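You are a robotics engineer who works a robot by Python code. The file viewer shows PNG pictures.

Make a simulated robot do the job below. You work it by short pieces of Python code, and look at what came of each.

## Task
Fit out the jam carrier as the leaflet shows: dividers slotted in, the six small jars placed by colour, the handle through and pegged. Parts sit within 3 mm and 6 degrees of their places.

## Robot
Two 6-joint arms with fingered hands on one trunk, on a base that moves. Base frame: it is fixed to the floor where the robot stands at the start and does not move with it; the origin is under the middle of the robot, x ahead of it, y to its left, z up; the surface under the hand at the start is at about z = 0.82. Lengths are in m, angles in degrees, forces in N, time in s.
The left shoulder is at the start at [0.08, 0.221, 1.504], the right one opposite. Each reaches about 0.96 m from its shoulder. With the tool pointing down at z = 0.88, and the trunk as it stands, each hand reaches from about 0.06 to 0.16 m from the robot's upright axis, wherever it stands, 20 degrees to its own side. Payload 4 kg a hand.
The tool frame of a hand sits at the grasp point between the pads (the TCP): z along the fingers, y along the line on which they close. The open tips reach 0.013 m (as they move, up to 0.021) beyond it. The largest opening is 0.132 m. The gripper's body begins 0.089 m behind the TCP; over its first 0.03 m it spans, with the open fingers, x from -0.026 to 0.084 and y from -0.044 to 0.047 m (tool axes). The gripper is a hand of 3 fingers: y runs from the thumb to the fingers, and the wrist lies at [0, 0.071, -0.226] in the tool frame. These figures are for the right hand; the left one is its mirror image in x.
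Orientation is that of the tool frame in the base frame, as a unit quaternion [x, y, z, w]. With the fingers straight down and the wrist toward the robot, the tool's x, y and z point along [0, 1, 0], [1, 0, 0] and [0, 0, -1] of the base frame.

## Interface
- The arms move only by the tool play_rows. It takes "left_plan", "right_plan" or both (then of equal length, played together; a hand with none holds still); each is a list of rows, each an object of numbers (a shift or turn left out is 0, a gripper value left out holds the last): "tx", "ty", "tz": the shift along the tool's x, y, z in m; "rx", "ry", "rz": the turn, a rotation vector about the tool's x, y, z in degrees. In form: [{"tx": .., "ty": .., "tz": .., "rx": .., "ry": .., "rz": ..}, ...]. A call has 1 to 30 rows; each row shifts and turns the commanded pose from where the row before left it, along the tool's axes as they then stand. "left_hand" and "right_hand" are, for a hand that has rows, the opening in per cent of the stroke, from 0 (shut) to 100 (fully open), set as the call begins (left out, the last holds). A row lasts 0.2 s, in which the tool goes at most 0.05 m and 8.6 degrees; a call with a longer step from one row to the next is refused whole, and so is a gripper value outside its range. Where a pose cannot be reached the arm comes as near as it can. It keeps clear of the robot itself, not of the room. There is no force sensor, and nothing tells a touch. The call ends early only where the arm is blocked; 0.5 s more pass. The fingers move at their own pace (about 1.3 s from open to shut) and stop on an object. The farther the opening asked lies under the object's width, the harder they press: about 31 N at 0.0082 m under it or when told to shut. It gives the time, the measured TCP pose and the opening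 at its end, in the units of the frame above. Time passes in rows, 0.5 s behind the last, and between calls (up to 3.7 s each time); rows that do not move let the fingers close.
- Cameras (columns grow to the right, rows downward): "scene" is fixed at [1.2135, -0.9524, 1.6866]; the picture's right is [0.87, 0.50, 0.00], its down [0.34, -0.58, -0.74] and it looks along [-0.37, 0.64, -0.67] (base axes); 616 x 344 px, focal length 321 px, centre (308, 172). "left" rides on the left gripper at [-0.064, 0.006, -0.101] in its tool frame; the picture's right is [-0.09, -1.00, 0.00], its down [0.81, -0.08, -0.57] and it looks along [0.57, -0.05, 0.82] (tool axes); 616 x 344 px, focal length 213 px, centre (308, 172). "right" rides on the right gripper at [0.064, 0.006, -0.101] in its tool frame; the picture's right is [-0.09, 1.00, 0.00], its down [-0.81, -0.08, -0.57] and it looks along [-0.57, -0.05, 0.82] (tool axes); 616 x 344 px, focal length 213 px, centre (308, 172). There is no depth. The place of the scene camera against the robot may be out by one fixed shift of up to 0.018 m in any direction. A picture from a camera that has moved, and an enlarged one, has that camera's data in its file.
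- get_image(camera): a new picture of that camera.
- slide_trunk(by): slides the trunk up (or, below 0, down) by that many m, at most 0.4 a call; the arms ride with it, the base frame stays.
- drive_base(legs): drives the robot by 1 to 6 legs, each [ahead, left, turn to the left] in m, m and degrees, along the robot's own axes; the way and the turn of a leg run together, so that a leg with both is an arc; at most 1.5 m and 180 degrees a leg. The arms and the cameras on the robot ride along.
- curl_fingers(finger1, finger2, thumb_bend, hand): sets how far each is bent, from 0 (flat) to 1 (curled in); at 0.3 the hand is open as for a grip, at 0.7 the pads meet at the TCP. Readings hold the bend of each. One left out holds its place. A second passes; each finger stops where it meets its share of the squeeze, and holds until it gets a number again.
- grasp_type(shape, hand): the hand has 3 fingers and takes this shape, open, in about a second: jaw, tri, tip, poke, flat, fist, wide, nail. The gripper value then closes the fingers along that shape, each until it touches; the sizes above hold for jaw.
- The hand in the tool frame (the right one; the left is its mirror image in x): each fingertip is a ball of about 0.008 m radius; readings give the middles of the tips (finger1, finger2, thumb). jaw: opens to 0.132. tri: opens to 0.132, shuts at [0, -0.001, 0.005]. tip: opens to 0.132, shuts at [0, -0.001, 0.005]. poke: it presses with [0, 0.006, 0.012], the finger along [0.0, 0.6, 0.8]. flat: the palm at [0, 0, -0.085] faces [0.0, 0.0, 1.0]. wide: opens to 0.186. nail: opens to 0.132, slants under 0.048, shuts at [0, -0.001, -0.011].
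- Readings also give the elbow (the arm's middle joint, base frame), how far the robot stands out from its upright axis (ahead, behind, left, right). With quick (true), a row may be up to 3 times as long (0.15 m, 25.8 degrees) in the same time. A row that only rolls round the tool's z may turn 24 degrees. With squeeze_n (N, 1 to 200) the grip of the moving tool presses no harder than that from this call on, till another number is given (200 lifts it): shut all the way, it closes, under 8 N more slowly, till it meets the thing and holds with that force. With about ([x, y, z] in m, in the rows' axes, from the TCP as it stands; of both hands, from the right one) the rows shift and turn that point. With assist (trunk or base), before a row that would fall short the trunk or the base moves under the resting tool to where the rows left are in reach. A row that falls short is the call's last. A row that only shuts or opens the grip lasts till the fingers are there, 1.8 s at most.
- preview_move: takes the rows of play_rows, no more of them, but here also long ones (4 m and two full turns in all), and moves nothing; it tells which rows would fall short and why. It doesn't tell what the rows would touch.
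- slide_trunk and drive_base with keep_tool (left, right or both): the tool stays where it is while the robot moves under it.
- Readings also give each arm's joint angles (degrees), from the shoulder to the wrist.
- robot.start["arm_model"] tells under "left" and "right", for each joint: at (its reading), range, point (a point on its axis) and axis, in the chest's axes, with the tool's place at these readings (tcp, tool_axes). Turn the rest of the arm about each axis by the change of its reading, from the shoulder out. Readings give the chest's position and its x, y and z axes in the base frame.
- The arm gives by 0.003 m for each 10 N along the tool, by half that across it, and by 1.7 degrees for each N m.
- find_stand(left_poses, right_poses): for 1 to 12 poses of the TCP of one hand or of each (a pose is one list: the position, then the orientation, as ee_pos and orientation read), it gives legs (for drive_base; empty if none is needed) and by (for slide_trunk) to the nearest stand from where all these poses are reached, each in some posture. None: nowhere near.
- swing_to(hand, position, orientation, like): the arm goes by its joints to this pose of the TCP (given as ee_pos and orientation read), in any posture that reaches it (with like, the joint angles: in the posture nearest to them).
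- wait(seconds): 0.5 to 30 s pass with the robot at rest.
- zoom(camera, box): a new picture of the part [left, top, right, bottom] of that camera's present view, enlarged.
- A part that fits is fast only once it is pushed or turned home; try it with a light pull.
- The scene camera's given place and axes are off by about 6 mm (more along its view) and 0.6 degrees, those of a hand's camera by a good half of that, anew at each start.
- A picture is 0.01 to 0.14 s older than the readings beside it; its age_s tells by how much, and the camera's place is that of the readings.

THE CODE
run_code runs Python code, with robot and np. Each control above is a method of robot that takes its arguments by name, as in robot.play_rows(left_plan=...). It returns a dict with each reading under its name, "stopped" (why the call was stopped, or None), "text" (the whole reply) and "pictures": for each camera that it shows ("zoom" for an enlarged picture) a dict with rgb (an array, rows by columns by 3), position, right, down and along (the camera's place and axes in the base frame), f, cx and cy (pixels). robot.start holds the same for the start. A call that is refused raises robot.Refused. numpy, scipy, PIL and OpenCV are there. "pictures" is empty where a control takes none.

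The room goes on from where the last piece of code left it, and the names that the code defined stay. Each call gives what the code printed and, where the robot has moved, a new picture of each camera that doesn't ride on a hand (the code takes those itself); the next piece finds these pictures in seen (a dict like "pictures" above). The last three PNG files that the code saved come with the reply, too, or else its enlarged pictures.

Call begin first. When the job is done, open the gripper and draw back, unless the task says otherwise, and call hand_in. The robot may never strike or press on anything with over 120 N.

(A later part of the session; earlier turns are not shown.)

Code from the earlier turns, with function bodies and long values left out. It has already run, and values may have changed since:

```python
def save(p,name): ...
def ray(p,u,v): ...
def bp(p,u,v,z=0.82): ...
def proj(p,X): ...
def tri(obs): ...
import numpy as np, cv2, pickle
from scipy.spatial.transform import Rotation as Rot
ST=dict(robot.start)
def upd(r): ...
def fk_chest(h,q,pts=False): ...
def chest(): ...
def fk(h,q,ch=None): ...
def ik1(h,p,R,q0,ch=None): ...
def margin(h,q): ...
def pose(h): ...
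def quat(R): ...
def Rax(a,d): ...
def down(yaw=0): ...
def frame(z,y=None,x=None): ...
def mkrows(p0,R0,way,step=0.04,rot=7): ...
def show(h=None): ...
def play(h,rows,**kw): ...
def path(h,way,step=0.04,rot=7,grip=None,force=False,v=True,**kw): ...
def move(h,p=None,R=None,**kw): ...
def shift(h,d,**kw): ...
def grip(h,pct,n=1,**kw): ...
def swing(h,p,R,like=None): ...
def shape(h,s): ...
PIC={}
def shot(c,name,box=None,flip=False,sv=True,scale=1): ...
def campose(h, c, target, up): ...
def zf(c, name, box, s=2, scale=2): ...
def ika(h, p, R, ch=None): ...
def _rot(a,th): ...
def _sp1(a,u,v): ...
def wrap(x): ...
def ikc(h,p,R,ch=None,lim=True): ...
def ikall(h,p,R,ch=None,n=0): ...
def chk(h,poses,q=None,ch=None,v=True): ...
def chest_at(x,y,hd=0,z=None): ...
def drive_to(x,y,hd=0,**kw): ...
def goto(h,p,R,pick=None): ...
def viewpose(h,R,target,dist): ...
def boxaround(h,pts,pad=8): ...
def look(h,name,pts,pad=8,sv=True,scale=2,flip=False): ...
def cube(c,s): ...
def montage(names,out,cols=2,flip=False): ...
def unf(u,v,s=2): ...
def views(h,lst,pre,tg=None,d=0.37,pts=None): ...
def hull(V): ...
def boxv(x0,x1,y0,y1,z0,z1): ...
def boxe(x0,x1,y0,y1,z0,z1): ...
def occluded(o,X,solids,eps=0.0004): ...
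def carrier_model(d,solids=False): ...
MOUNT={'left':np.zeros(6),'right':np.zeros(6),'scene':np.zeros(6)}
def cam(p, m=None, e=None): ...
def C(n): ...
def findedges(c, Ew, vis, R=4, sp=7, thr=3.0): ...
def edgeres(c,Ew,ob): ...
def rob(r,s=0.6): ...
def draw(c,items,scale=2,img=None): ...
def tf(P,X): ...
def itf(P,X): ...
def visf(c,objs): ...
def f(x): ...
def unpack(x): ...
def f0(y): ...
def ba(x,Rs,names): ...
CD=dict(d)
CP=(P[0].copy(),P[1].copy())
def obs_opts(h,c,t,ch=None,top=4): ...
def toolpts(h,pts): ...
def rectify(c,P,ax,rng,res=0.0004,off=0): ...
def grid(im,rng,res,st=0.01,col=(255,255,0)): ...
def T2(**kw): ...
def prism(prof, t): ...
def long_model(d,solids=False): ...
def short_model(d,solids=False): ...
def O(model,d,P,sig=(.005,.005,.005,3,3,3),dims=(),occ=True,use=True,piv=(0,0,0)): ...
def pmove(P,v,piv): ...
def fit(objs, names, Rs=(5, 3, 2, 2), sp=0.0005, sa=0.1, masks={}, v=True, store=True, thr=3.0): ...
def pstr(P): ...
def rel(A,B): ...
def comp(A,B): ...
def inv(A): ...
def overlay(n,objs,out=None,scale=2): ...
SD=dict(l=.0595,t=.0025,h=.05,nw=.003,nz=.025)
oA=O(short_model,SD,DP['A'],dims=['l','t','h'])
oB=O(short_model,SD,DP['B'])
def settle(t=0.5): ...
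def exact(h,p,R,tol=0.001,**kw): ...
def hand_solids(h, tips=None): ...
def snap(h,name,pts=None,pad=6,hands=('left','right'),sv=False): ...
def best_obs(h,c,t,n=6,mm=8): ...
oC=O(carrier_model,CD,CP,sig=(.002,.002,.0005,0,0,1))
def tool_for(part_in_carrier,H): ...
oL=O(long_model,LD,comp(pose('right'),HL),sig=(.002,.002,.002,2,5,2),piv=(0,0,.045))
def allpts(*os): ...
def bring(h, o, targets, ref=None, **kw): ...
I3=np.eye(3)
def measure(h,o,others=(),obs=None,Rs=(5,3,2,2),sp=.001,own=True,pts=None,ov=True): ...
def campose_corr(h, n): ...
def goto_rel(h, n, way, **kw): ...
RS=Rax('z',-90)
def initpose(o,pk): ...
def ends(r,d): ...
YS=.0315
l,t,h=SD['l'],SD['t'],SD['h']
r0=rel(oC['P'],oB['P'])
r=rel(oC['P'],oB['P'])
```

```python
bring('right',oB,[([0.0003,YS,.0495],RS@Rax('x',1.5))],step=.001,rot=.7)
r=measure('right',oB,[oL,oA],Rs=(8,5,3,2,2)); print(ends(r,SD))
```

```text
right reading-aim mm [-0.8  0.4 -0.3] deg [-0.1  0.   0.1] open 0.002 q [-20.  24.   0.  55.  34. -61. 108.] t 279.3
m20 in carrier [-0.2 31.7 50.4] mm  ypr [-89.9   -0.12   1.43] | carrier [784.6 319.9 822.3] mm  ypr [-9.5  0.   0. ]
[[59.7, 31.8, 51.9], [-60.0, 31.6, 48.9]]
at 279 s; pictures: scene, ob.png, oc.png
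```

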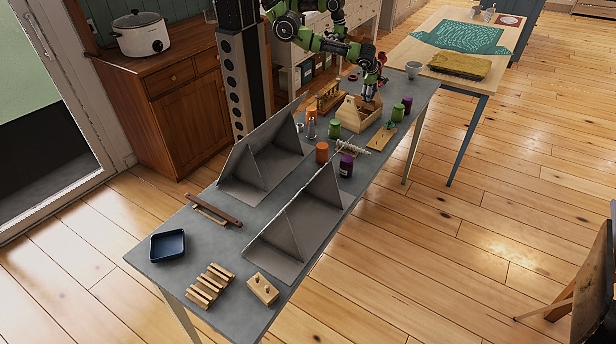

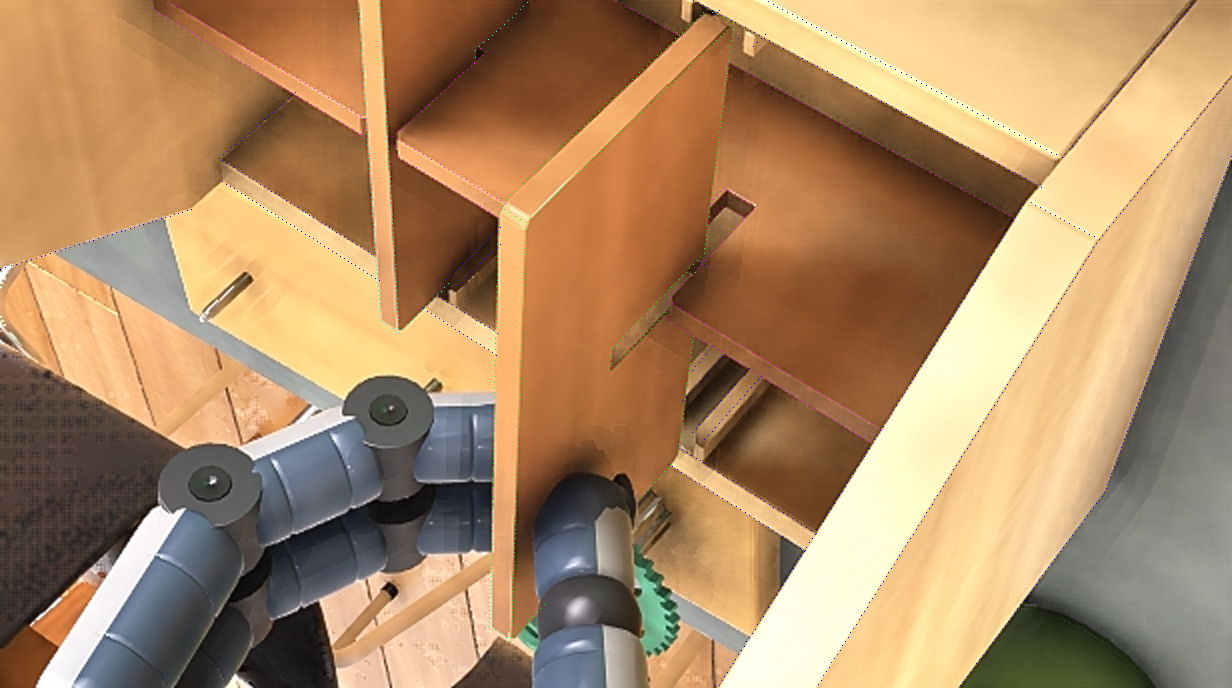

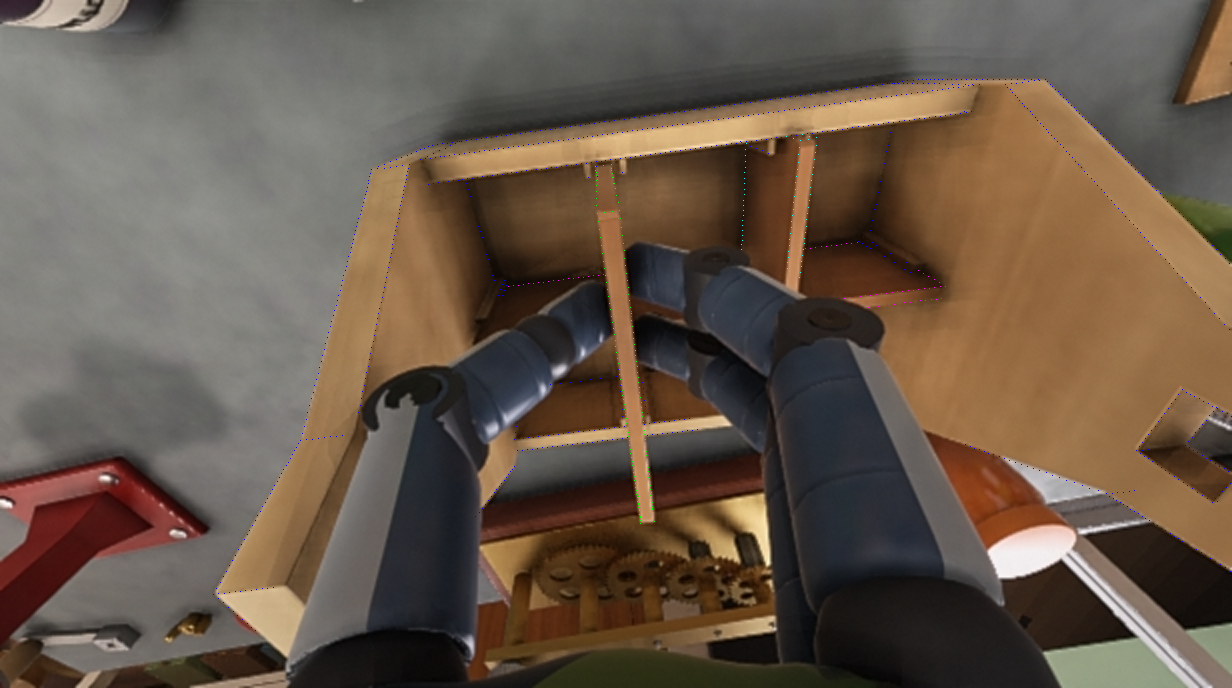

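```python
for z,a in ((.0445,1.3),(.036,0.3),(.022,0),(.0085,0)):
    bring('right',oB,[([0.0001,YS,z],RS@Rax('x',a))],step=.0015,rot=.5)
    r=measure('right',oB,[oL,oA],Rs=(8,5,3,2,2)); print(ends(r,SD))
    if np.abs(r[0]-[0,YS,z]).max()>.0015 or np.degrees(Rot.from_matrix(r[1].T@RS@Rax('x',a)).magnitude())>1.3: print('off'); break
```

```text
right reading-aim mm [0.3 0.  0.7] deg [-0.1 -0.1  0.1] open 0.002 q [-20.  25.   0.  53.  35. -60. 108.] t 281.0
m21 in carrier [ 0.7 31.7 44.2] mm  ypr [-89.87  -0.11   1.45] | carrier [784.4 320.1 822.3] mm  ypr [-9.52  0.    0.  ]
[[60.6, 31.9, 45.7], [-59.1, 31.6, 42.7]]
right reading-aim mm [-1.3 -0.6 -1. ] deg [ 0.4 -0.1  0.2] open 0.002 q [-20.  26.   0.  49.  36. -59. 106.] t 283.0
m22 in carrier [ 0.3 30.9 35.9] mm  ypr [-90.04   0.25   0.3 ] | carrier [784.2 320.4 822.3] mm  ypr [-9.49  0.    0.  ]
[[60.2, 30.9, 36.2], [-59.6, 30.9, 35.6]]
right reading-aim mm [ 0.6 -0.2  0.7] deg [-0.1  0.3 -0.2] open 0.002 q [-20.  28.   0.  44.  37. -56. 104.] t 285.9
m23 in carrier [-0.1 31.6 22.5] mm  ypr [-89.97  -0.24   0.04] | carrier [784.5 320.1 822.2] mm  ypr [-9.51  0.    0.  ]
[[59.8, 31.6, 22.5], [-59.9, 31.5, 22.5]]
right reading-aim mm [0.7 0.3 0.5] deg [-0.2  0.1  0.1] open 0.0017 q [-20.  31.   0.  37.  39. -53. 100.] t 288.8
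m24 in carrier [-0.1 31.7  8.1] mm  ypr [-89.87  -0.17  -0.09] | carrier [784.5 319.9 822.2] mm  ypr [-9.52  0.    0.  ]
[[59.8, 31.8, 8.0], [-60.0, 31.5, 8.1]]
at 289 s; pictures: scene, ob.png, oc.png
```

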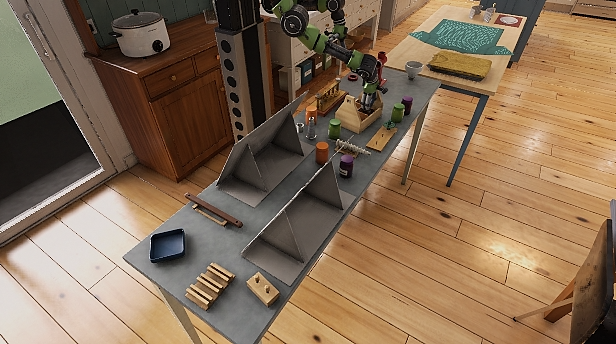

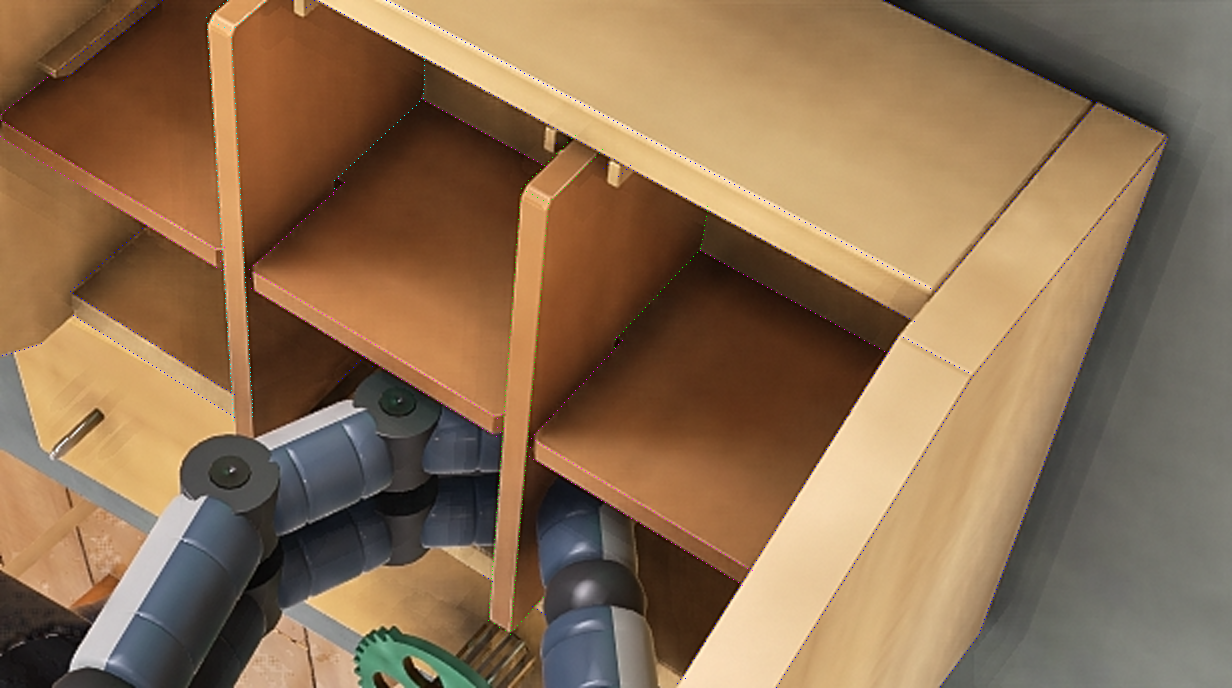

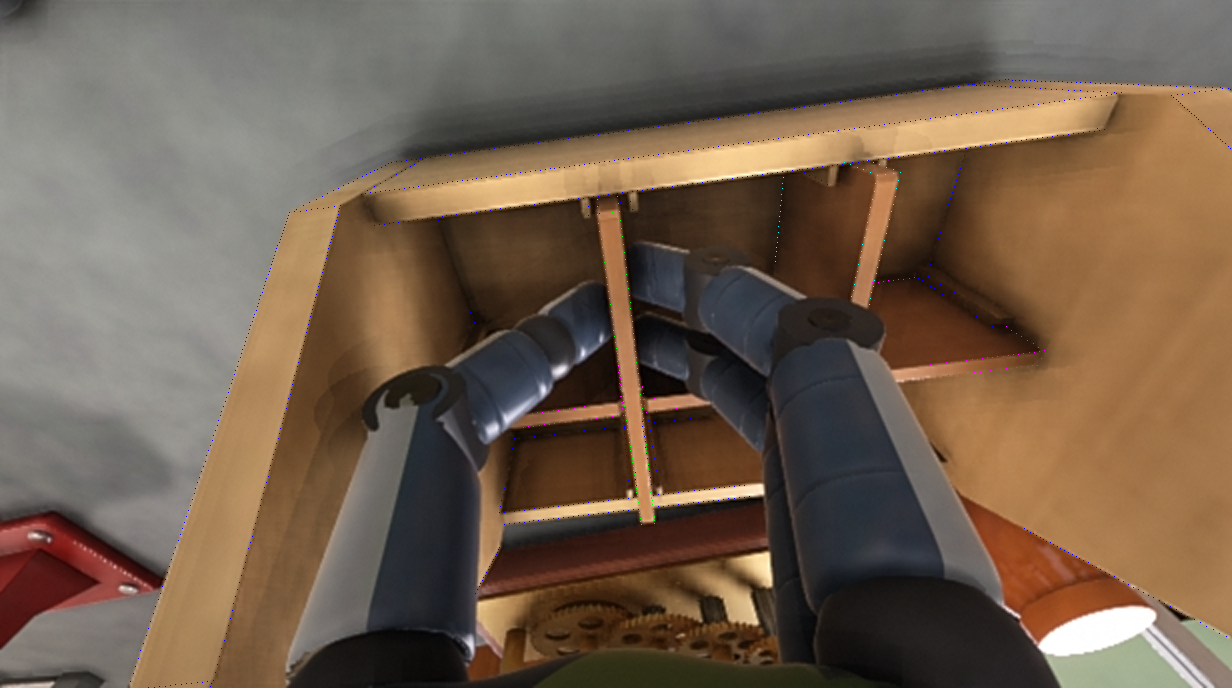

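```python
shift('right',[0,0,-0.001],step=.001); settle()
grip('right',10); settle()
shift('right',[0,-0.001,0.025],step=.006); shift('right',[0,-0.025,0.12],step=.02); settle()
oB['sig']=np.array([.0005,.001,.0005,.1,.5,.2]); oB['piv']=np.zeros(3)
r=measure('right',oB,[oL,oA],pts=allpts(oL,oA,oB))
oBc=r; oAc=rel(oC['P'],oA['P']); oLc=rel(oC['P'],oL['P']); print(pstr(oLc),pstr(oAc),pstr(oBc),sep='\n')
```

```text
right at [0.817  0.3483 0.8779] err mm [ 0.  -0.1  0.9] deg [0. 0. 0.] open 0.0017 q [-20.  31.   0.  37.  39. -53. 100.] t 289.1
right open 0.013 bend [0.66, 0.67, 0.66] tips [[0.0119, 0.0141, 0.006], [-0.0116, 0.0135, 0.0042], [-0.0001, -0.0153, 0.0041]] None
right at [0.8164 0.3452 0.9009] err mm [ 0.  -2.3  0. ] deg [0. 0. 0.] open 0.0131 q [-20.  27.   0.  47.  36. -58. 105.] t 292.9
right at [0.8152 0.322  1.0215] err mm [-1.2  1.8  0.6] deg [-0.  -0.1  0. ] open 0.0131 q [-17.  21.   0.  77.  32. -79. 117.] t 294.8
m25 in carrier [-0.6 31.4  8.2] mm  ypr [-90.18  -0.17  -0.1 ] | carrier [784.6 320.  822.1] mm  ypr [-9.47  0.    0.  ]
[-0.1 -0.2  8.1] mm  ypr [ 0.13  0.33 -0.02]
[  0.2 -32.2   8.2] mm  ypr [-90.21   0.02  -0.26]
[-0.6 31.4  8.2] mm  ypr [-90.18  -0.17  -0.1 ]
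at 295 s; pictures: scene, ob.png, oc.png
```

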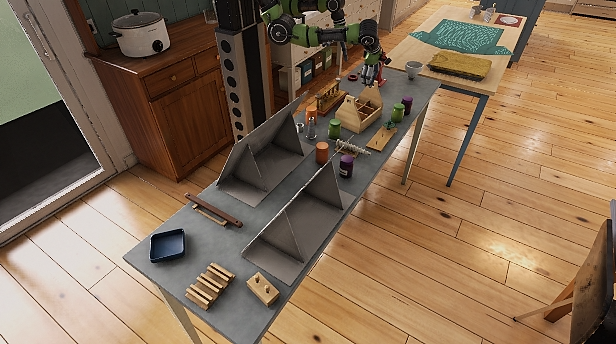

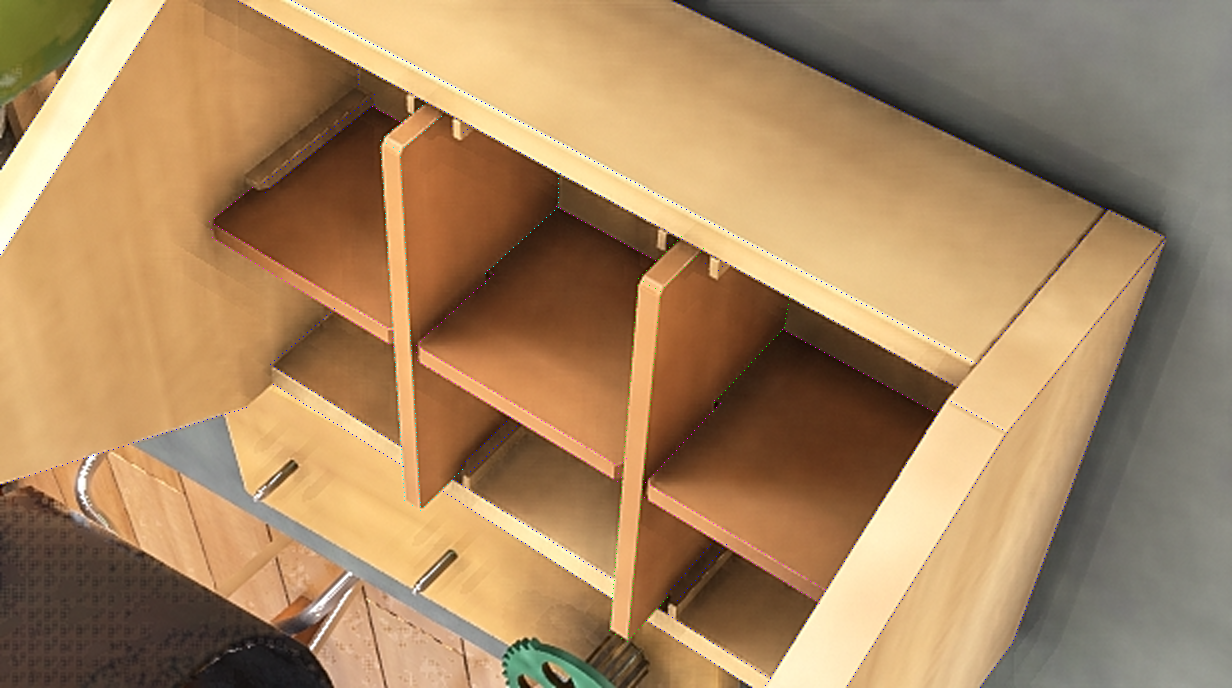

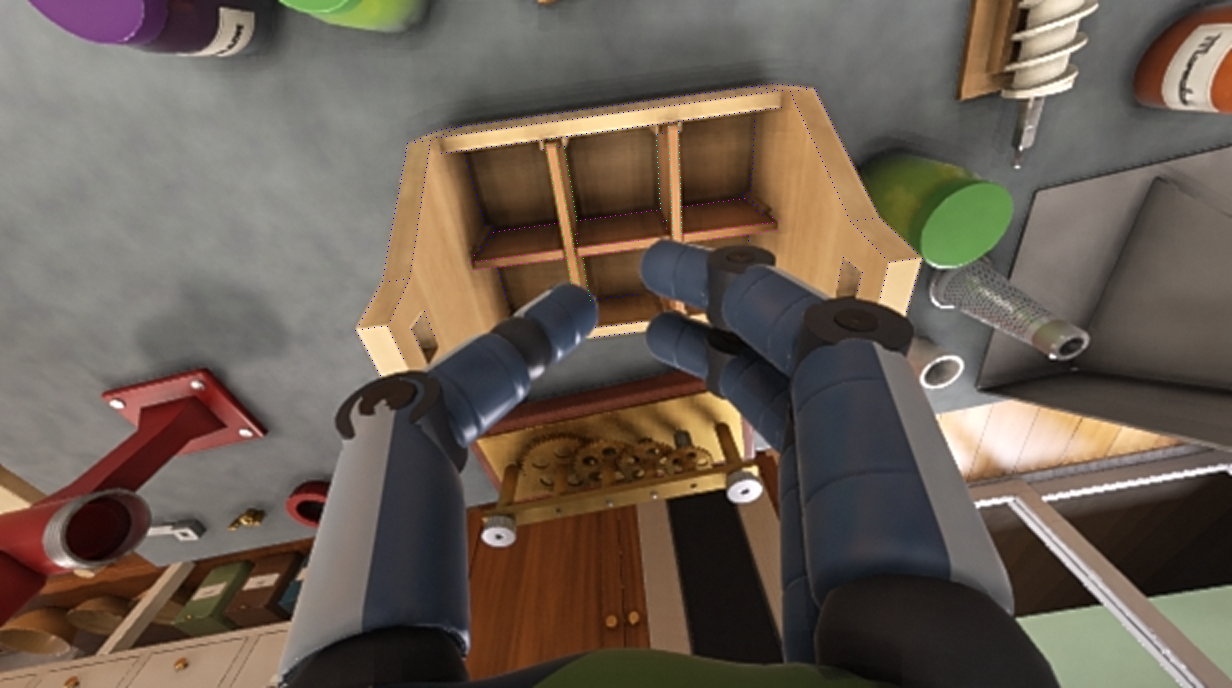

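```python
src=open('/workdir/lib7.py').read()
src=src.replace("    def edges(Ps): return np.concatenate([tf(P,o['model'](o['d']) if o['dims'] or any(o['d'] is dd for dd,k in dk) else e) for o,P,e in zip(objs,Ps,E0) if o['use']])",
"""    def edges0(Ps): return np.concatenate([tf(P,o['model'](o['d']) if o['dims'] or any(o['d'] is dd for dd,k in dk) else e) for o,P,e in zip(objs,Ps,E0) if o['use']])
    def edges(Ps):
        B=edges0(Ps); return {n:np.concatenate([B]+[tf(P,o['model'].sil(o['d'],itf(P,PIC[n]['position']))) for o,P in zip(objs,Ps) if o['use'] and hasattr(o['model'],'sil')]) for n in names}""")
src=src.replace("findedges(c,Ew,vf","findedges(c,Ew[n],vf").replace("edgeres(cam(PIC[n],None,e),Ew,ob)","edgeres(cam(PIC[n],None,e),Ew[n],ob)")
src=src.replace("im=draw(c,[(tf(o['P'],o['model'](o['d'])),vf,COLS[i])","im=draw(c,[(tf(o['P'],np.concatenate([o['model'](o['d'])]+([o['model'].sil(o['d'],itf(o['P'],c['position']))] if hasattr(o['model'],'sil') else []))),vf,COLS[i])")
open('/workdir/lib7.py','w').write(src); exec(src)
s5=open('/workdir/lib5.py').read().replace("if ln[i]<7 or","if ln[i]<3 or"); open('/workdir/lib5.py','w').write(s5)
_M=dict(MOUNT); exec(s5); MOUNT.update(_M)
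lib10=r'''
def circ(r,z,n=32,c=(0,0)):
    a=np.arange(n)*2*np.pi/n; m=np.c_[c[0]+r*np.cos(a),c[1]+r*np.sin(a),np.full(n,z)]; t=np.c_[-np.sin(a),np.cos(a),0*a]*r*np.pi/n
    return np.stack([m-t,m+t],1)
def cyl(r,z0,z1,r1=None,n=24):
    a=np.arange(n)*2*np.pi/n; r1=r if r1 is None else r1
    return hull(np.r_[np.c_[r*np.cos(a),r*np.sin(a),np.full(n,z0)],np.c_[r1*np.cos(a),r1*np.sin(a),np.full(n,z1)]])
def silc(r,z0,z1,c):
    d=max(np.hypot(c[0],c[1]),r*1.01); a=np.arctan2(c[1],c[0]); b=np.arccos(r/d)
    return np.array([[[r*np.cos(a+s*b),r*np.sin(a+s*b),z] for z in (z0,z1)] for s in(1,-1)])
def jar_model(d,solids=False):
    if solids: return [cyl(d['rb'],0,d['hs']),cyl(d['rl'],d['z0'],d['z1']),cyl(d['rb'],d['hs'],d['z0']-.002,d['rl']-.002)]
    return np.concatenate([circ(d['rl'],d['z1']),circ(d['rl'],d['z0'])])
jar_model.sil=lambda d,c: np.r_[silc(d['rb'],.008,d['hs'],c),silc(d['rl'],d['z0'],d['z1'],c)]
'''
open('/workdir/lib10.py','w').write(lib10); exec(lib10)
F=lambda u,v:(1232-u,688-v)
J={}
J['g2']=T2(cr0=(442,548),cr2=(201,343),z9=F(733,222)); J['p2']=T2(cr0=(493,640),cr2=(131,452),z9=F(304,213))
J['g1']=T2(cr4=(1016,462),cr3=(1172,276),z8=F(373,470)); J['o2']=T2(cr2=(1116,298),cr3=(1082,551),g5=(892,133))
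J['o1']=T2(z8=F(860,335),g5=(527,150)); J['p1']=T2(z8=F(746,83),g5=(437,248))
for k,v in J.items(): print(k,v)
JD=dict(rb=.027,hs=.07,rl=.024,z0=.078,z1=.09)
```

```text
g2 (array([0.9475, 0.4077, 0.8979]), [[-0.6, -0.1], [0.1, 0.5], [0.1, -0.9]])
p2 (array([0.9623, 0.4964, 0.8972]), [[-0.6, 0.4], [0.8, -0.2], [0.8, -0.4]])
g1 (array([0.7438, 0.1345, 0.8999]), [[-0.6, 0.9], [0.8, -1.0], [0.7, 0.3]])
o2 (array([0.5975, 0.1787, 0.8967]), [[0.1, 0.0], [0.6, -1.1], [0.8, 0.1]])
o1 (array([ 0.7741, -0.0463,  0.8975]), [[-3.0, -3.3], [-0.3, 1.8]])
p1 (array([ 0.8947, -0.0739,  0.8967]), [[-1.9, -3.3], [-0.2, 1.6]])
at 295 s; pictures: none, as the robot has not moved
```

```python
JD.update(rb=.026,hs=.055,rl=.0235,z0=.066,z1=.0775)
oJ={k:O(jar_model,JD,(np.r_[v[0][:2],0.8205],I3),sig=(.003,.003,.0005,0,0,0)) for k,v in J.items()}
oJ['g2']['dims']=['rb','rl','z0','z1']
oC0=O(carrier_model,CD,CP,sig=[0]*6)
ns=['cr0','cr1','cr2','cr3','cr4','cl0','cl1','cl2','cl3','z8','z9']
fit([oC0]+list(oJ.values()),ns,Rs=(6,4,3,2)); oJ['g2']['dims']=[]
overlay('z8',[oC0]+list(oJ.values())); overlay('z9',[oC0]+list(oJ.values())); overlay('cl1',[oC0]+list(oJ.values()))
```

```text
fit [('cr0', 435, 0.19), ('cr1', 467, 0.17), ('cr2', 544, 0.18), ('cr3', 600, 0.18), ('cr4', 489, 0.17), ('cl0', 538, 0.15), ('cl1', 605, 0.18), ('cl2', 448, 0.14), ('cl3', 495, 0.15), ('z8', 308, 0.18), ('z9', 301, 0.17)] {'rb': 26.64, 'rl': 24.26, 'z0': 68.46, 'z1': 79.69}
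   jar_model [946.7 407.4 820.5] mm  ypr [0. 0. 0.] sd [0.09 0.07 0.24 0.   0.   0.  ]
   jar_model [961.4 495.4 820.3] mm  ypr [0. 0. 0.] sd [0.13 0.09 0.25 0.   0.   0.  ]
   jar_model [743.9 133.7 820.4] mm  ypr [0. 0. 0.] sd [0.08 0.08 0.23 0.   0.   0.  ]
   jar_model [599.2 179.5 820.6] mm  ypr [0. 0. 0.] sd [0.13 0.11 0.25 0.   0.   0.  ]
   jar_model [774.6 -45.7 820.8] mm  ypr [0. 0. 0.] sd [0.21 0.33 0.31 0.   0.   0.  ]
   jar_model [895.1 -71.5 820.4] mm  ypr [0. 0. 0.] sd [0.34 0.44 0.34 0.   0.   0.  ]
at 295 s; pictures: z8.png, z9.png, cl1.png
```

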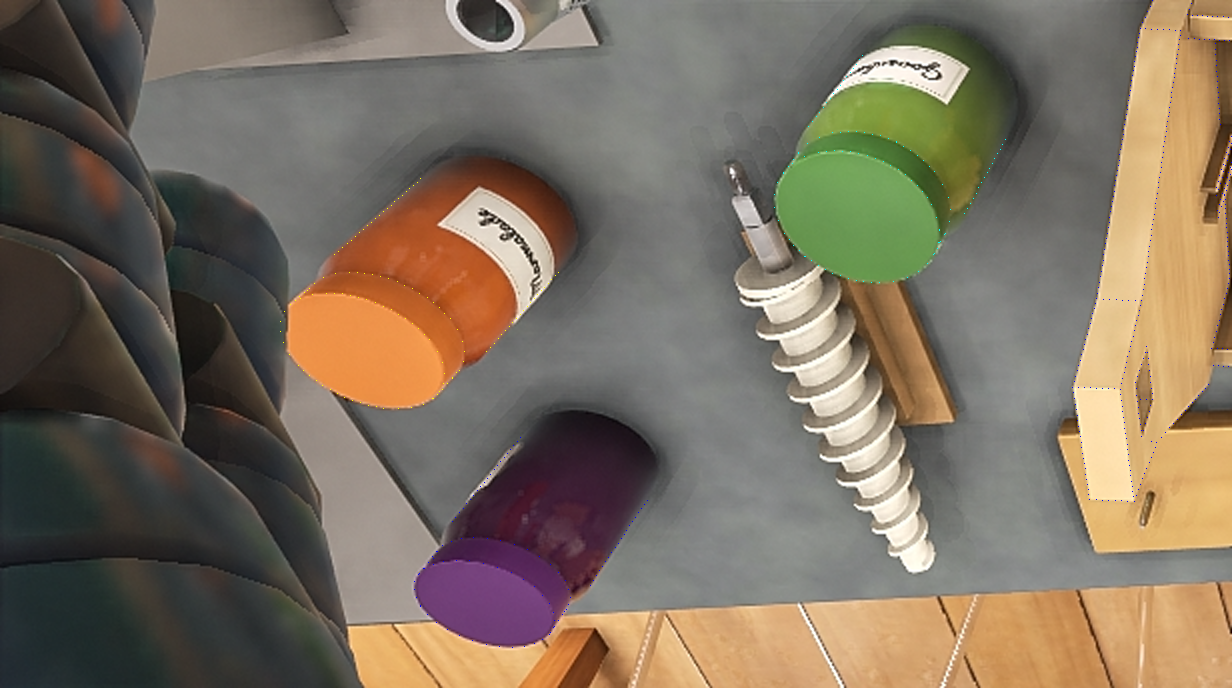

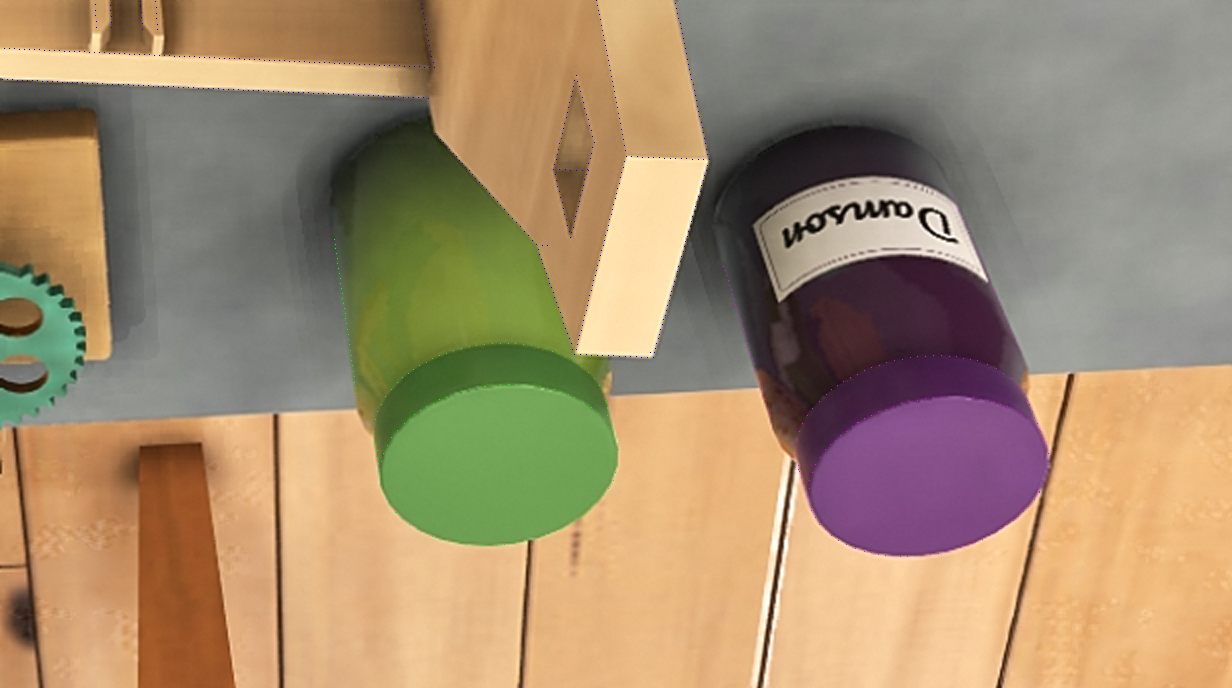

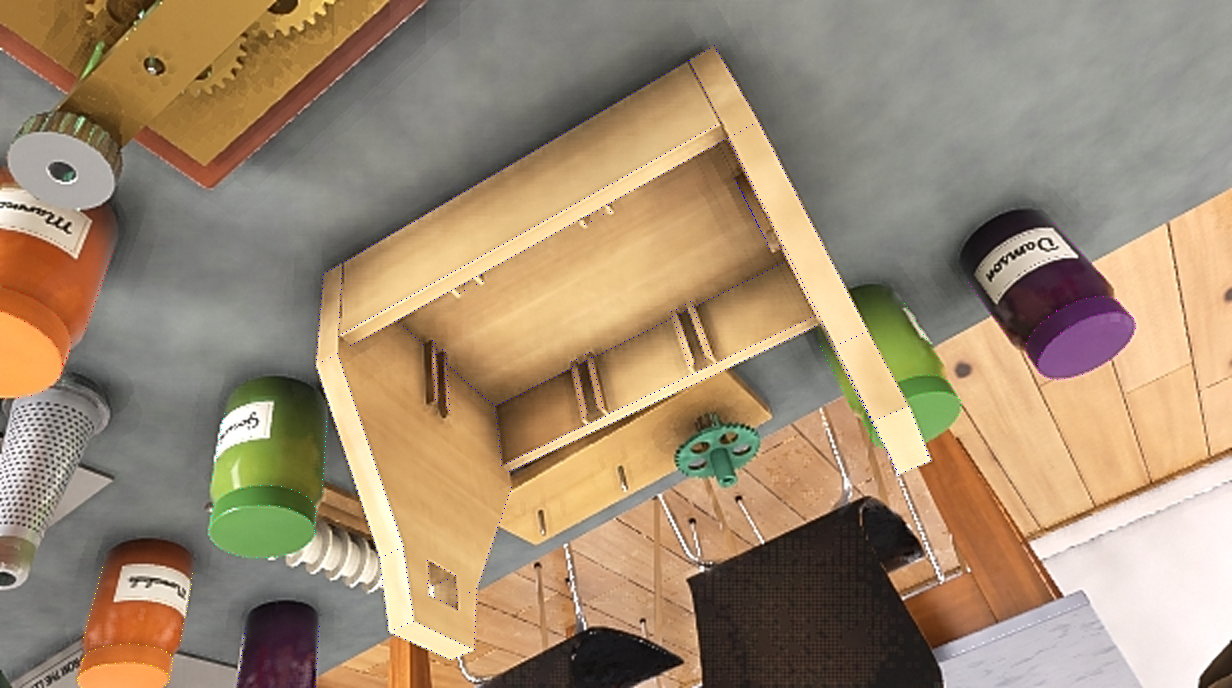

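```python
for o in oJ.values(): o['P']=(np.r_[o['P'][0][:2],0.8219],I3)
JD.update(z0=.067,z1=.0782,hs=.055)
def unwrap(o,ns,occ=(),a0=0):
    a=np.radians(np.arange(a0,a0+360,0.3)); z=np.arange(.05,.005,-.0004); A,Z=np.meshgrid(a,z)
    N=np.stack([np.cos(A),np.sin(A),0*A],-1); X=tf(o['P'],N*JD['rb']+Z[...,None]*[0,0,1]); Nw=N@o['P'][1].T
    best=np.zeros(A.shape); im=np.zeros(A.shape+(3,),np.uint8)
    for n in ns:
        c=C(n); D=c['position']-X; dist=np.linalg.norm(D,axis=-1); U=proj(c,X)-.5
        w=(D*Nw).sum(-1)/dist**2*c['f']*((U[...,0]>0)&(U[...,0]<615)&(U[...,1]>0)&(U[...,1]<343))*((X-c['position'])@c['along']>0)
        w=w*visf(c,[(k['P'],k['model'](k['d'],True)) for k in occ if k is not o]+PIC[n].get('occ',[]))(X.reshape(-1,3)).reshape(A.shape)
        v=cv2.remap(np.ascontiguousarray(np.asarray(c['rgb']).astype(np.uint8)),U[...,0].astype(np.float32),U[...,1].astype(np.float32),cv2.INTER_CUBIC)
        m=w>best; im[m]=v[m]; best[m]=w[m]
    for k in range(0,360,10):
        u=int(k/.3); cv2.line(im,(u,0),(u,10 if k%30 else 18),(255,255,0),1)
        if k%30==0: cv2.putText(im,str(k+a0),(u+2,28),0,.4,(0,255,255),1)
    return im
sel=dict(g1=['z8','cl1','a0','m19c'],o1=['z8','cl1','a0','m25c','cl3'],p1=['z8','g5','cl2'],o2=['cl0','cl1','cl2','cr4'],g2=['cl0','m14c','a0','cl1'],p2=['z9','cl0','a0','m14c'])
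montage([unwrap(oJ[k],v,[oC0]+list(oJ.values())) for k,v in sel.items()],'m',cols=1)
```

```text
at 295 s; pictures: m.png
```

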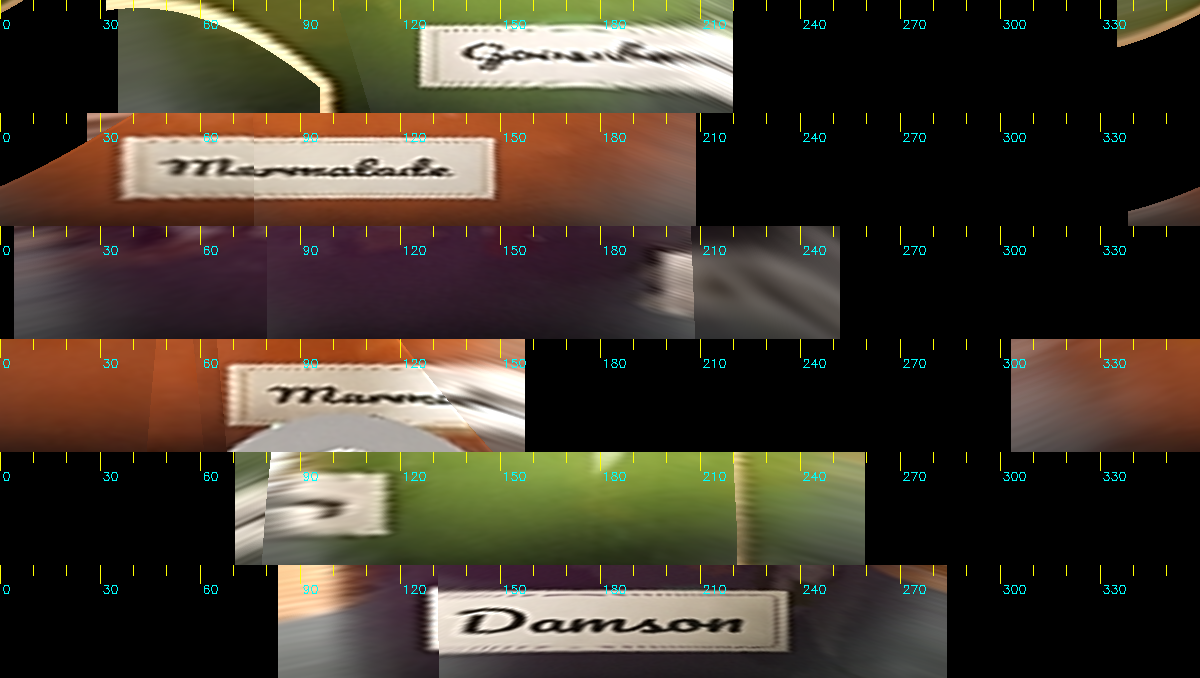

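```python
for k,a in dict(g1=181,o1=92.5,p1=253,o2=124,g2=61.5,p2=182).items(): oJ[k]['P']=(oJ[k]['P'][0],Rax('z',a-180))
print('nutR',T2(cr0=(1170,137),cr2=(988,488),cr3=(876,659))); print('nutL',T2(cr0=(1146,509),cr2=(733,668),cr4=(178,675)))
print('far easel TL',T2(v1=F(443,127),g5=(118,364))); print('near easel TL',T2(v1=F(8,308),g5=(738,137),v2=F(406,60)))
print('cone top',T2(cr4=(1096,665),m8c=(1067,390),m25c=(1069,345))); print('mill mouth',T2(m14c=(115,535),m15c=(120,530),v3=F(190,413)))
print('mill top',T2(g5=(1127,548),v3=F(85,392)))
CELL={'BR':(.0316,-.063),'BM':(.0316,0),'BL':(.0316,.063),'FR':(-.0316,-.063),'FM':(-.0316,0),'FL':(-.0316,.063)}
def yawof(R): return np.degrees(np.arctan2(R[1,0],R[0,0]))
def stands(h,p,yaw,zs,bx=(0.18,0.24,0.30),by=np.arange(-0.45,0.62,.05)):
    out={}
    for x_ in bx:
        for y_ in by:
            ch=chest_at(x_,y_); best={}
            S=[ikc(h,[p[0],p[1],z],down(yaw),ch) for z in zs]
            for q in S[0]:
                m=margin(h,q); qq=q
                for s in S[1:]:
                    s=[a for a in s if np.abs(a-qq).max()<70]
                    if not s: m=-1;break
                    qq=s[0]; m=min(m,margin(h,qq))
                if m>=8 and q[5]<0: out.setdefault('+' if q[6]>0 else '-',[]).append((round(x_,2),round(float(y_),2),int(m)))
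    return {k:{x_:(min(a[1] for a in v if a[0]==x_),max(a[1] for a in v if a[0]==x_)) for x_ in bx if any(a[0]==x_ for a in v)} for k,v in out.items()}
cy=yawof(oC['P'][1])
for j,cell,psi in (('p2','BR',172),('o1','BM',180),('g2','BL',188),('g1','FR',197),('p1','FM',150),('o2','FL',163)):
    pyaw=psi+yawof(oJ[j]['P'][1]); pc=tf(oC['P'],[*CELL[cell],0]); print(j,cell,'pick yaw',round(pyaw),'place yaw',round(psi+cy))
    for h in ('left','right'):
        print('   ',h,'pick',stands(h,oJ[j]['P'][0],pyaw,(.9,1.0),bx=(.24,.3)),'\n         place',stands(h,pc,psi+cy,(.905,1.0,1.09),bx=(.24,.3)))
```

```text
nutR (array([0.5786, 0.2836, 0.9166]), [[0.1, 0.1], [0.1, 0.1], [0.0, -0.2]])
nutL (array([0.59  , 0.4838, 0.9148]), [[-0.9, -1.5], [0.6, 2.1], [0.3, -1.5]])
far easel TL (array([ 0.9413, -0.1649,  1.0831]), [[0.0, -0.1], [-0.2, 0.2]])
near easel TL (array([0.6703, 0.0258, 1.0849]), [[-0.5, 1.0], [1.0, -1.4], [0.0, -0.5]])
cone top (array([0.6577, 0.0733, 0.9215]), [[0.8, 0.4], [-1.0, 0.3], [0.1, -0.4]])
mill mouth (array([0.7241, 0.6945, 0.9448]), [[0.4, -0.6], [1.0, 0.1], [0.7, 0.5]])
mill top (array([0.7246, 0.735 , 0.9874]), [[-0.0, -0.1], [0.1, 0.2]])
p2 BR pick yaw 174 place yaw 163
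    left pick {'+': {0.3: (0.1, 0.2)}, '-': {0.3: (0.5, 0.5)}} 
         place {'+': {0.24: (-0.3, 0.05), 0.3: (-0.35, 0.05)}, '-': {0.24: (0.35, 0.4), 0.3: (0.3, 0.45)}}
    right pick {'-': {0.3: (0.5, 0.6)}} 
         place {'-': {0.24: (0.15, 0.45), 0.3: (0.1, 0.45)}}
o1 BM pick yaw 92 place yaw 171
    left pick {'+': {0.24: (-0.35, 0.1), 0.3: (-0.3, 0.2)}} 
         place {'+': {0.24: (-0.25, 0.05), 0.3: (-0.3, 0.05)}, '-': {0.24: (0.35, 0.45), 0.3: (0.3, 0.5)}}
    right pick {'-': {0.24: (0.1, 0.55), 0.3: (0.15, 0.6)}} 
         place {'-': {0.24: (0.2, 0.45), 0.3: (0.15, 0.45)}}
g2 BL pick yaw 69 place yaw 179
    left pick {} 
         place {'+': {0.24: (-0.2, -0.0), 0.3: (-0.25, 0.05)}, '-': {0.24: (0.35, 0.5), 0.3: (0.3, 0.55)}}
    right pick {} 
         place {'-': {0.24: (0.25, 0.45), 0.3: (0.2, 0.45)}}
g1 FR pick yaw 198 place yaw 188
    left pick {'+': {0.24: (-0.45, -0.35), 0.3: (-0.45, -0.3)}, '-': {0.24: (-0.1, 0.3), 0.3: (-0.1, 0.35)}} 
         place {'+': {0.24: (-0.4, -0.15), 0.3: (-0.45, -0.15)}, '-': {0.24: (0.1, 0.45), 0.3: (0.1, 0.5)}}
    right pick {'-': {0.24: (-0.1, 0.1), 0.3: (-0.1, 0.1)}, '+': {0.24: (0.35, 0.6), 0.3: (0.35, 0.6)}} 
         place {'-': {0.24: (0.05, 0.3), 0.3: (-0.0, 0.3)}, '+': {0.24: (0.55, 0.6), 0.3: (0.55, 0.6)}}
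p1 FM pick yaw 223 place yaw 141
    left pick {'-': {0.24: (-0.45, -0.15), 0.3: (-0.45, -0.05)}} 
         place {'+': {0.24: (-0.25, 0.3), 0.3: (-0.3, 0.25)}, '-': {0.3: (0.6, 0.6)}}
    right pick {'+': {0.24: (-0.1, 0.3), 0.3: (-0.15, 0.4)}} 
         place {'-': {0.24: (0.2, 0.6), 0.3: (0.15, 0.6)}}
o2 FL pick yaw 107 place yaw 154
    left pick {'+': {0.24: (-0.1, 0.45), 0.3: (-0.1, 0.35)}} 
         place {'+': {0.24: (-0.2, 0.25), 0.3: (-0.25, 0.2)}, '-': {0.24: (0.55, 0.6), 0.3: (0.55, 0.6)}}
    right pick {'-': {0.24: (0.35, 0.6), 0.3: (0.35, 0.6)}} 
         place {'-': {0.24: (0.25, 0.6), 0.3: (0.2, 0.6)}}
at 295 s; pictures: none, as the robot has not moved
```

```python
print('near easel TR',bp(C('v1'),*(np.array(F(627,435))/2),1.085),'far TR',bp(C('v1'),*(np.array(F(886,183))/2),1.084),'near BL',bp(C('v2'),*(np.array(F(422,410))/2),.822),'near BR',bp(C('v2'),*(np.array(F(872,470))/2),.822))
lib11=r'''
def easel(x0,x1,y0,y1): return hull([[x,y,z] for y in(y0,y1) for x,z in((x0,.82),(x1,1.087),(x1+.004,1.085),(x1+.025,.82))])
OBST={'near easel':easel(.48,.668,-.385,.03),'far easel':easel(.765,.94,-.575,-.162),'gears':hull(boxv(.525,.645,.255,.51,.82,.86)),'gearbar':hull(boxv(.565,.605,.27,.50,.82,.92)),
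 'mill':hull(boxv(.68,.77,.62,.78,.82,.995)),'cone':hull(boxv(.635,.68,.05,.095,.82,.925)),'table':hull(boxv(.45,1.02,-.77,.88,.78,.82)),'gear1':hull(boxv(.91,.98,.28,.35,.82,.875)),'worm':hull(boxv(.76,.96,.04,.11,.82,.875))}
def arm_spheres(h,q,ch=None,op=None,held=None):
    p,R,P=fk(h,q,ch); S=[]; sg=1 if h=='right' else -1
    def seg(a,b,r,n):
        for t in np.linspace(0,1,n): S.append([*(a+(b-a)*t),r])
    seg(P[1],P[3],.06,6); seg(P[3],P[5],.05,10); S.append([*P[5],.072]); T=lambda *v:p+R@np.array(v)
    seg(P[5],T(0,0,-.135),.046,4); seg(T(0,-.02,-.11),T(0,.02,-.11),.03,3); S.append([*T(sg*.066,.006,-.104),.022])
    a=(ST[h+'_opening'] if op is None else op)/2+.008
    for x,s in((.012,1),(-.012,1),(0,-1)):
        k=T(x,s*(a+.0175-.2*max(a-.017,0)),-.011); m=T(x,s*(.036+.62*a),-.045)
        seg(T(x,s*a,.005),k,.009,3); seg(k,m,.011,3); seg(m,T(x,s*.03,-.09),.012,4)
    if held is not None:
        for v in held: S.append([*T(*v[:3]),v[3]])
    return np.array(S)
def clearance(S,extra={}):
    best=(9,None)
    for k,e in {**OBST,**extra}.items():
        d=((S[:,:3]@e[:,:3].T+e[:,3]).max(1)-S[:,3]).min()
        if d<best[0]: best=(round(float(d),3),k)
    return best
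def wsolid(o):
    out={}
    for i,e in enumerate(o['model'](o['d'],True)):
        n=e[:,:3]@o['P'][1].T; out['%s%d_%d'%(o['model'].__name__,id(o)%1000,i)]=np.c_[n,e[:,3]-n@o['P'][0]]
    return out
def path_clear(h,way,ch=None,q=None,p0=None,op=None,held=None,extra={}):
    p0,R0=p0 or pose(h); rows,poses=mkrows(p0,R0,way,.02,6); q=np.array(ST[h+'_joint angles']) if q is None else q; best=(9,None); mm=99
    for p,R in poses:
        s=ikc(h,p,R,ch,lim=False)
        if not s: return (-9,'reach'),-99,q
        q1=min(s,key=lambda x:np.abs(wrap(x-q)).sum()); q=q+wrap(q1-q); mm=min(mm,margin(h,q))
        best=min(best,clearance(arm_spheres(h,q,ch,op,held),extra),key=lambda b:b[0])
    return best,round(float(mm)),q
def safe(h,way,need=.012,held=None,extra={},**kw):
    c,m,q=path_clear(h,way,held=held,extra=extra); print('clear',c,'margin',m)
    if c[0]<need or m<0: raise RuntimeError('unsafe path')
    return path(h,way,**kw)
def safeswing(h,p,R,pick=None,need=.03,held=None,extra={}):
    sol=[s for s in ikc(h,p,R) if pick is None or pick(s)]; q0=np.array(ST[h+'_joint angles']); q=min(sol,key=lambda s:np.abs(s-q0).sum())
    c=min((clearance(arm_spheres(h,q0+(q-q0)*s,held=held),extra) for s in np.linspace(0,1,25)),key=lambda b:b[0]); print('swing clear',c,np.round(q))
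    if c[0]<need: raise RuntimeError('unsafe swing')
    return swing(h,p,R,q)
def drive_clear(x,y,held={},z=None):
    c0,C0=chest(); out=[]
    for h in('left','right'):
        q=np.array(ST[h+'_joint angles']); c1=chest_at(x,y,0,z)[0]
        out.append(min((clearance(arm_spheres(h,q,(c0+(c1-c0)*s,C0),held=held.get(h))) for s in np.linspace(0,1,30)),key=lambda b:b[0]))
    return out
def safedrive(x,y,held={},need=.025):
    c=drive_clear(x,y,held); print('drive clear',c)
    if min(a[0] for a in c)<need: raise RuntimeError('unsafe drive')
    return drive_to(x,y)
JARS=[(0,0,z,.03) for z in(.02,.035,.05)]
'''
open('/workdir/lib11.py','w').write(lib11); exec(lib11)
def options(h,p,yaw,zs,extra,op=.075):
    out=[]
    for cz in (1.57,1.50):
      for x_ in (.23,.30):
        for y_ in np.arange(-0.3,0.62,.1):
            ch=chest_at(x_,y_,0,cz)
            for q in ikc(h,[p[0],p[1],zs[0]],down(yaw),ch):
                if q[5]>0: continue
                c,m,_=path_clear(h,[([p[0],p[1],zs[0]+.001],down(yaw)),([p[0],p[1],zs[1]],down(yaw))],ch,q,(np.array([p[0],p[1],zs[0]]),down(yaw)),op,extra=extra)
                if m>=7 and c[0]>.015: out.append((cz,x_,round(float(y_),2),'+' if q[6]>0 else '-',m,c[0]))
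    return out
for j,cell,psi in (('p2','BR',172),('o1','BM',180),('g2','BL',188),('g1','FR',197),('p1','FM',150),('p1','FM',210),('o2','FL',163)):
    pyaw=psi+yawof(oJ[j]['P'][1]); print(j,cell,'pick yaw',round(pyaw),'place yaw',round(psi+cy))
    for h in ('left','right'): print('   ',h,options(h,oJ[j]['P'][0],pyaw,(.9,.96),{}))
```

```text
near easel TR [ 0.6459 -0.3929  1.085 ] far TR [ 0.9167 -0.5835  1.084 ] near BL [0.5243 0.039  0.822 ] near BR [ 0.5003 -0.3861  0.822 ]
p2 BR pick yaw 174 place yaw 163
    left [(1.57, 0.3, 0.1, '+', 26, 0.06), (1.57, 0.3, 0.2, '+', 12, 0.06), (1.57, 0.3, 0.5, '-', 16, 0.06), (1.5, 0.23, 0.1, '+', 22, 0.06), (1.5, 0.23, 0.2, '+', 10, 0.06), (1.5, 0.3, 0.0, '+', 33, 0.06), (1.5, 0.3, 0.1, '+', 21, 0.06), (1.5, 0.3, 0.2, '+', 9, 0.06), (1.5, 0.3, 0.5, '-', 12, 0.06), (1.5, 0.3, 0.6, '-', 25, 0.06)]
    right [(1.57, 0.3, 0.5, '-', 26, 0.06), (1.57, 0.3, 0.6, '-', 18, 0.06), (1.5, 0.23, 0.6, '-', 15, 0.06), (1.5, 0.3, 0.4, '-', 28, 0.06), (1.5, 0.3, 0.5, '-', 26, 0.06), (1.5, 0.3, 0.6, '-', 14, 0.06)]
o1 BM pick yaw 92 place yaw 171
    left [(1.57, 0.23, 0.0, '+', 42, 0.02), (1.57, 0.23, 0.1, '+', 33, 0.025), (1.57, 0.3, 0.1, '+', 49, 0.024), (1.57, 0.3, 0.2, '+', 27, 0.025), (1.5, 0.23, 0.2, '+', 25, 0.025), (1.5, 0.3, 0.2, '+', 39, 0.022)]
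    right []
g2 BL pick yaw 69 place yaw 179
    left []
    right []
g1 FR pick yaw 198 place yaw 188
    left []
    right []
p1 FM pick yaw 223 place yaw 141
    left [(1.57, 0.23, -0.3, '-', 40, 0.026), (1.57, 0.23, -0.2, '-', 31, 0.026), (1.57, 0.3, -0.3, '-', 47, 0.026), (1.57, 0.3, -0.2, '-', 44, 0.026), (1.57, 0.3, -0.1, '-', 40, 0.026), (1.5, 0.23, -0.1, '-', 38, 0.026), (1.5, 0.3, 0.0, '-', 29, 0.026)]
    right [(1.57, 0.23, 0.0, '+', 34, 0.016), (1.57, 0.23, 0.1, '+', 41, 0.016), (1.57, 0.23, 0.2, '+', 36, 0.016), (1.57, 0.3, -0.1, '+', 17, 0.016), (1.57, 0.3, 0.0, '+', 29, 0.016), (1.57, 0.3, 0.1, '+', 42, 0.016), (1.57, 0.3, 0.2, '+', 46, 0.016), (1.57, 0.3, 0.3, '+', 41, 0.016), (1.57, 0.3, 0.4, '+', 31, 0.016), (1.5, 0.23, -0.2, '+', 10, 0.016), (1.5, 0.23, -0.1, '+', 19, 0.016), (1.5, 0.23, 0.3, '+', 39, 0.016), (1.5, 0.23, 0.4, '+', 20, 0.016), (1.5, 0.3, 0.4, '+', 29, 0.016), (1.5, 0.3, 0.5, '+', 21, 0.016)]
p1 FM pick yaw 283 place yaw 201
    left []
    right []
o2 FL pick yaw 107 place yaw 154
    left []
    right []
at 295 s; pictures: none, as the robot has not moved
```

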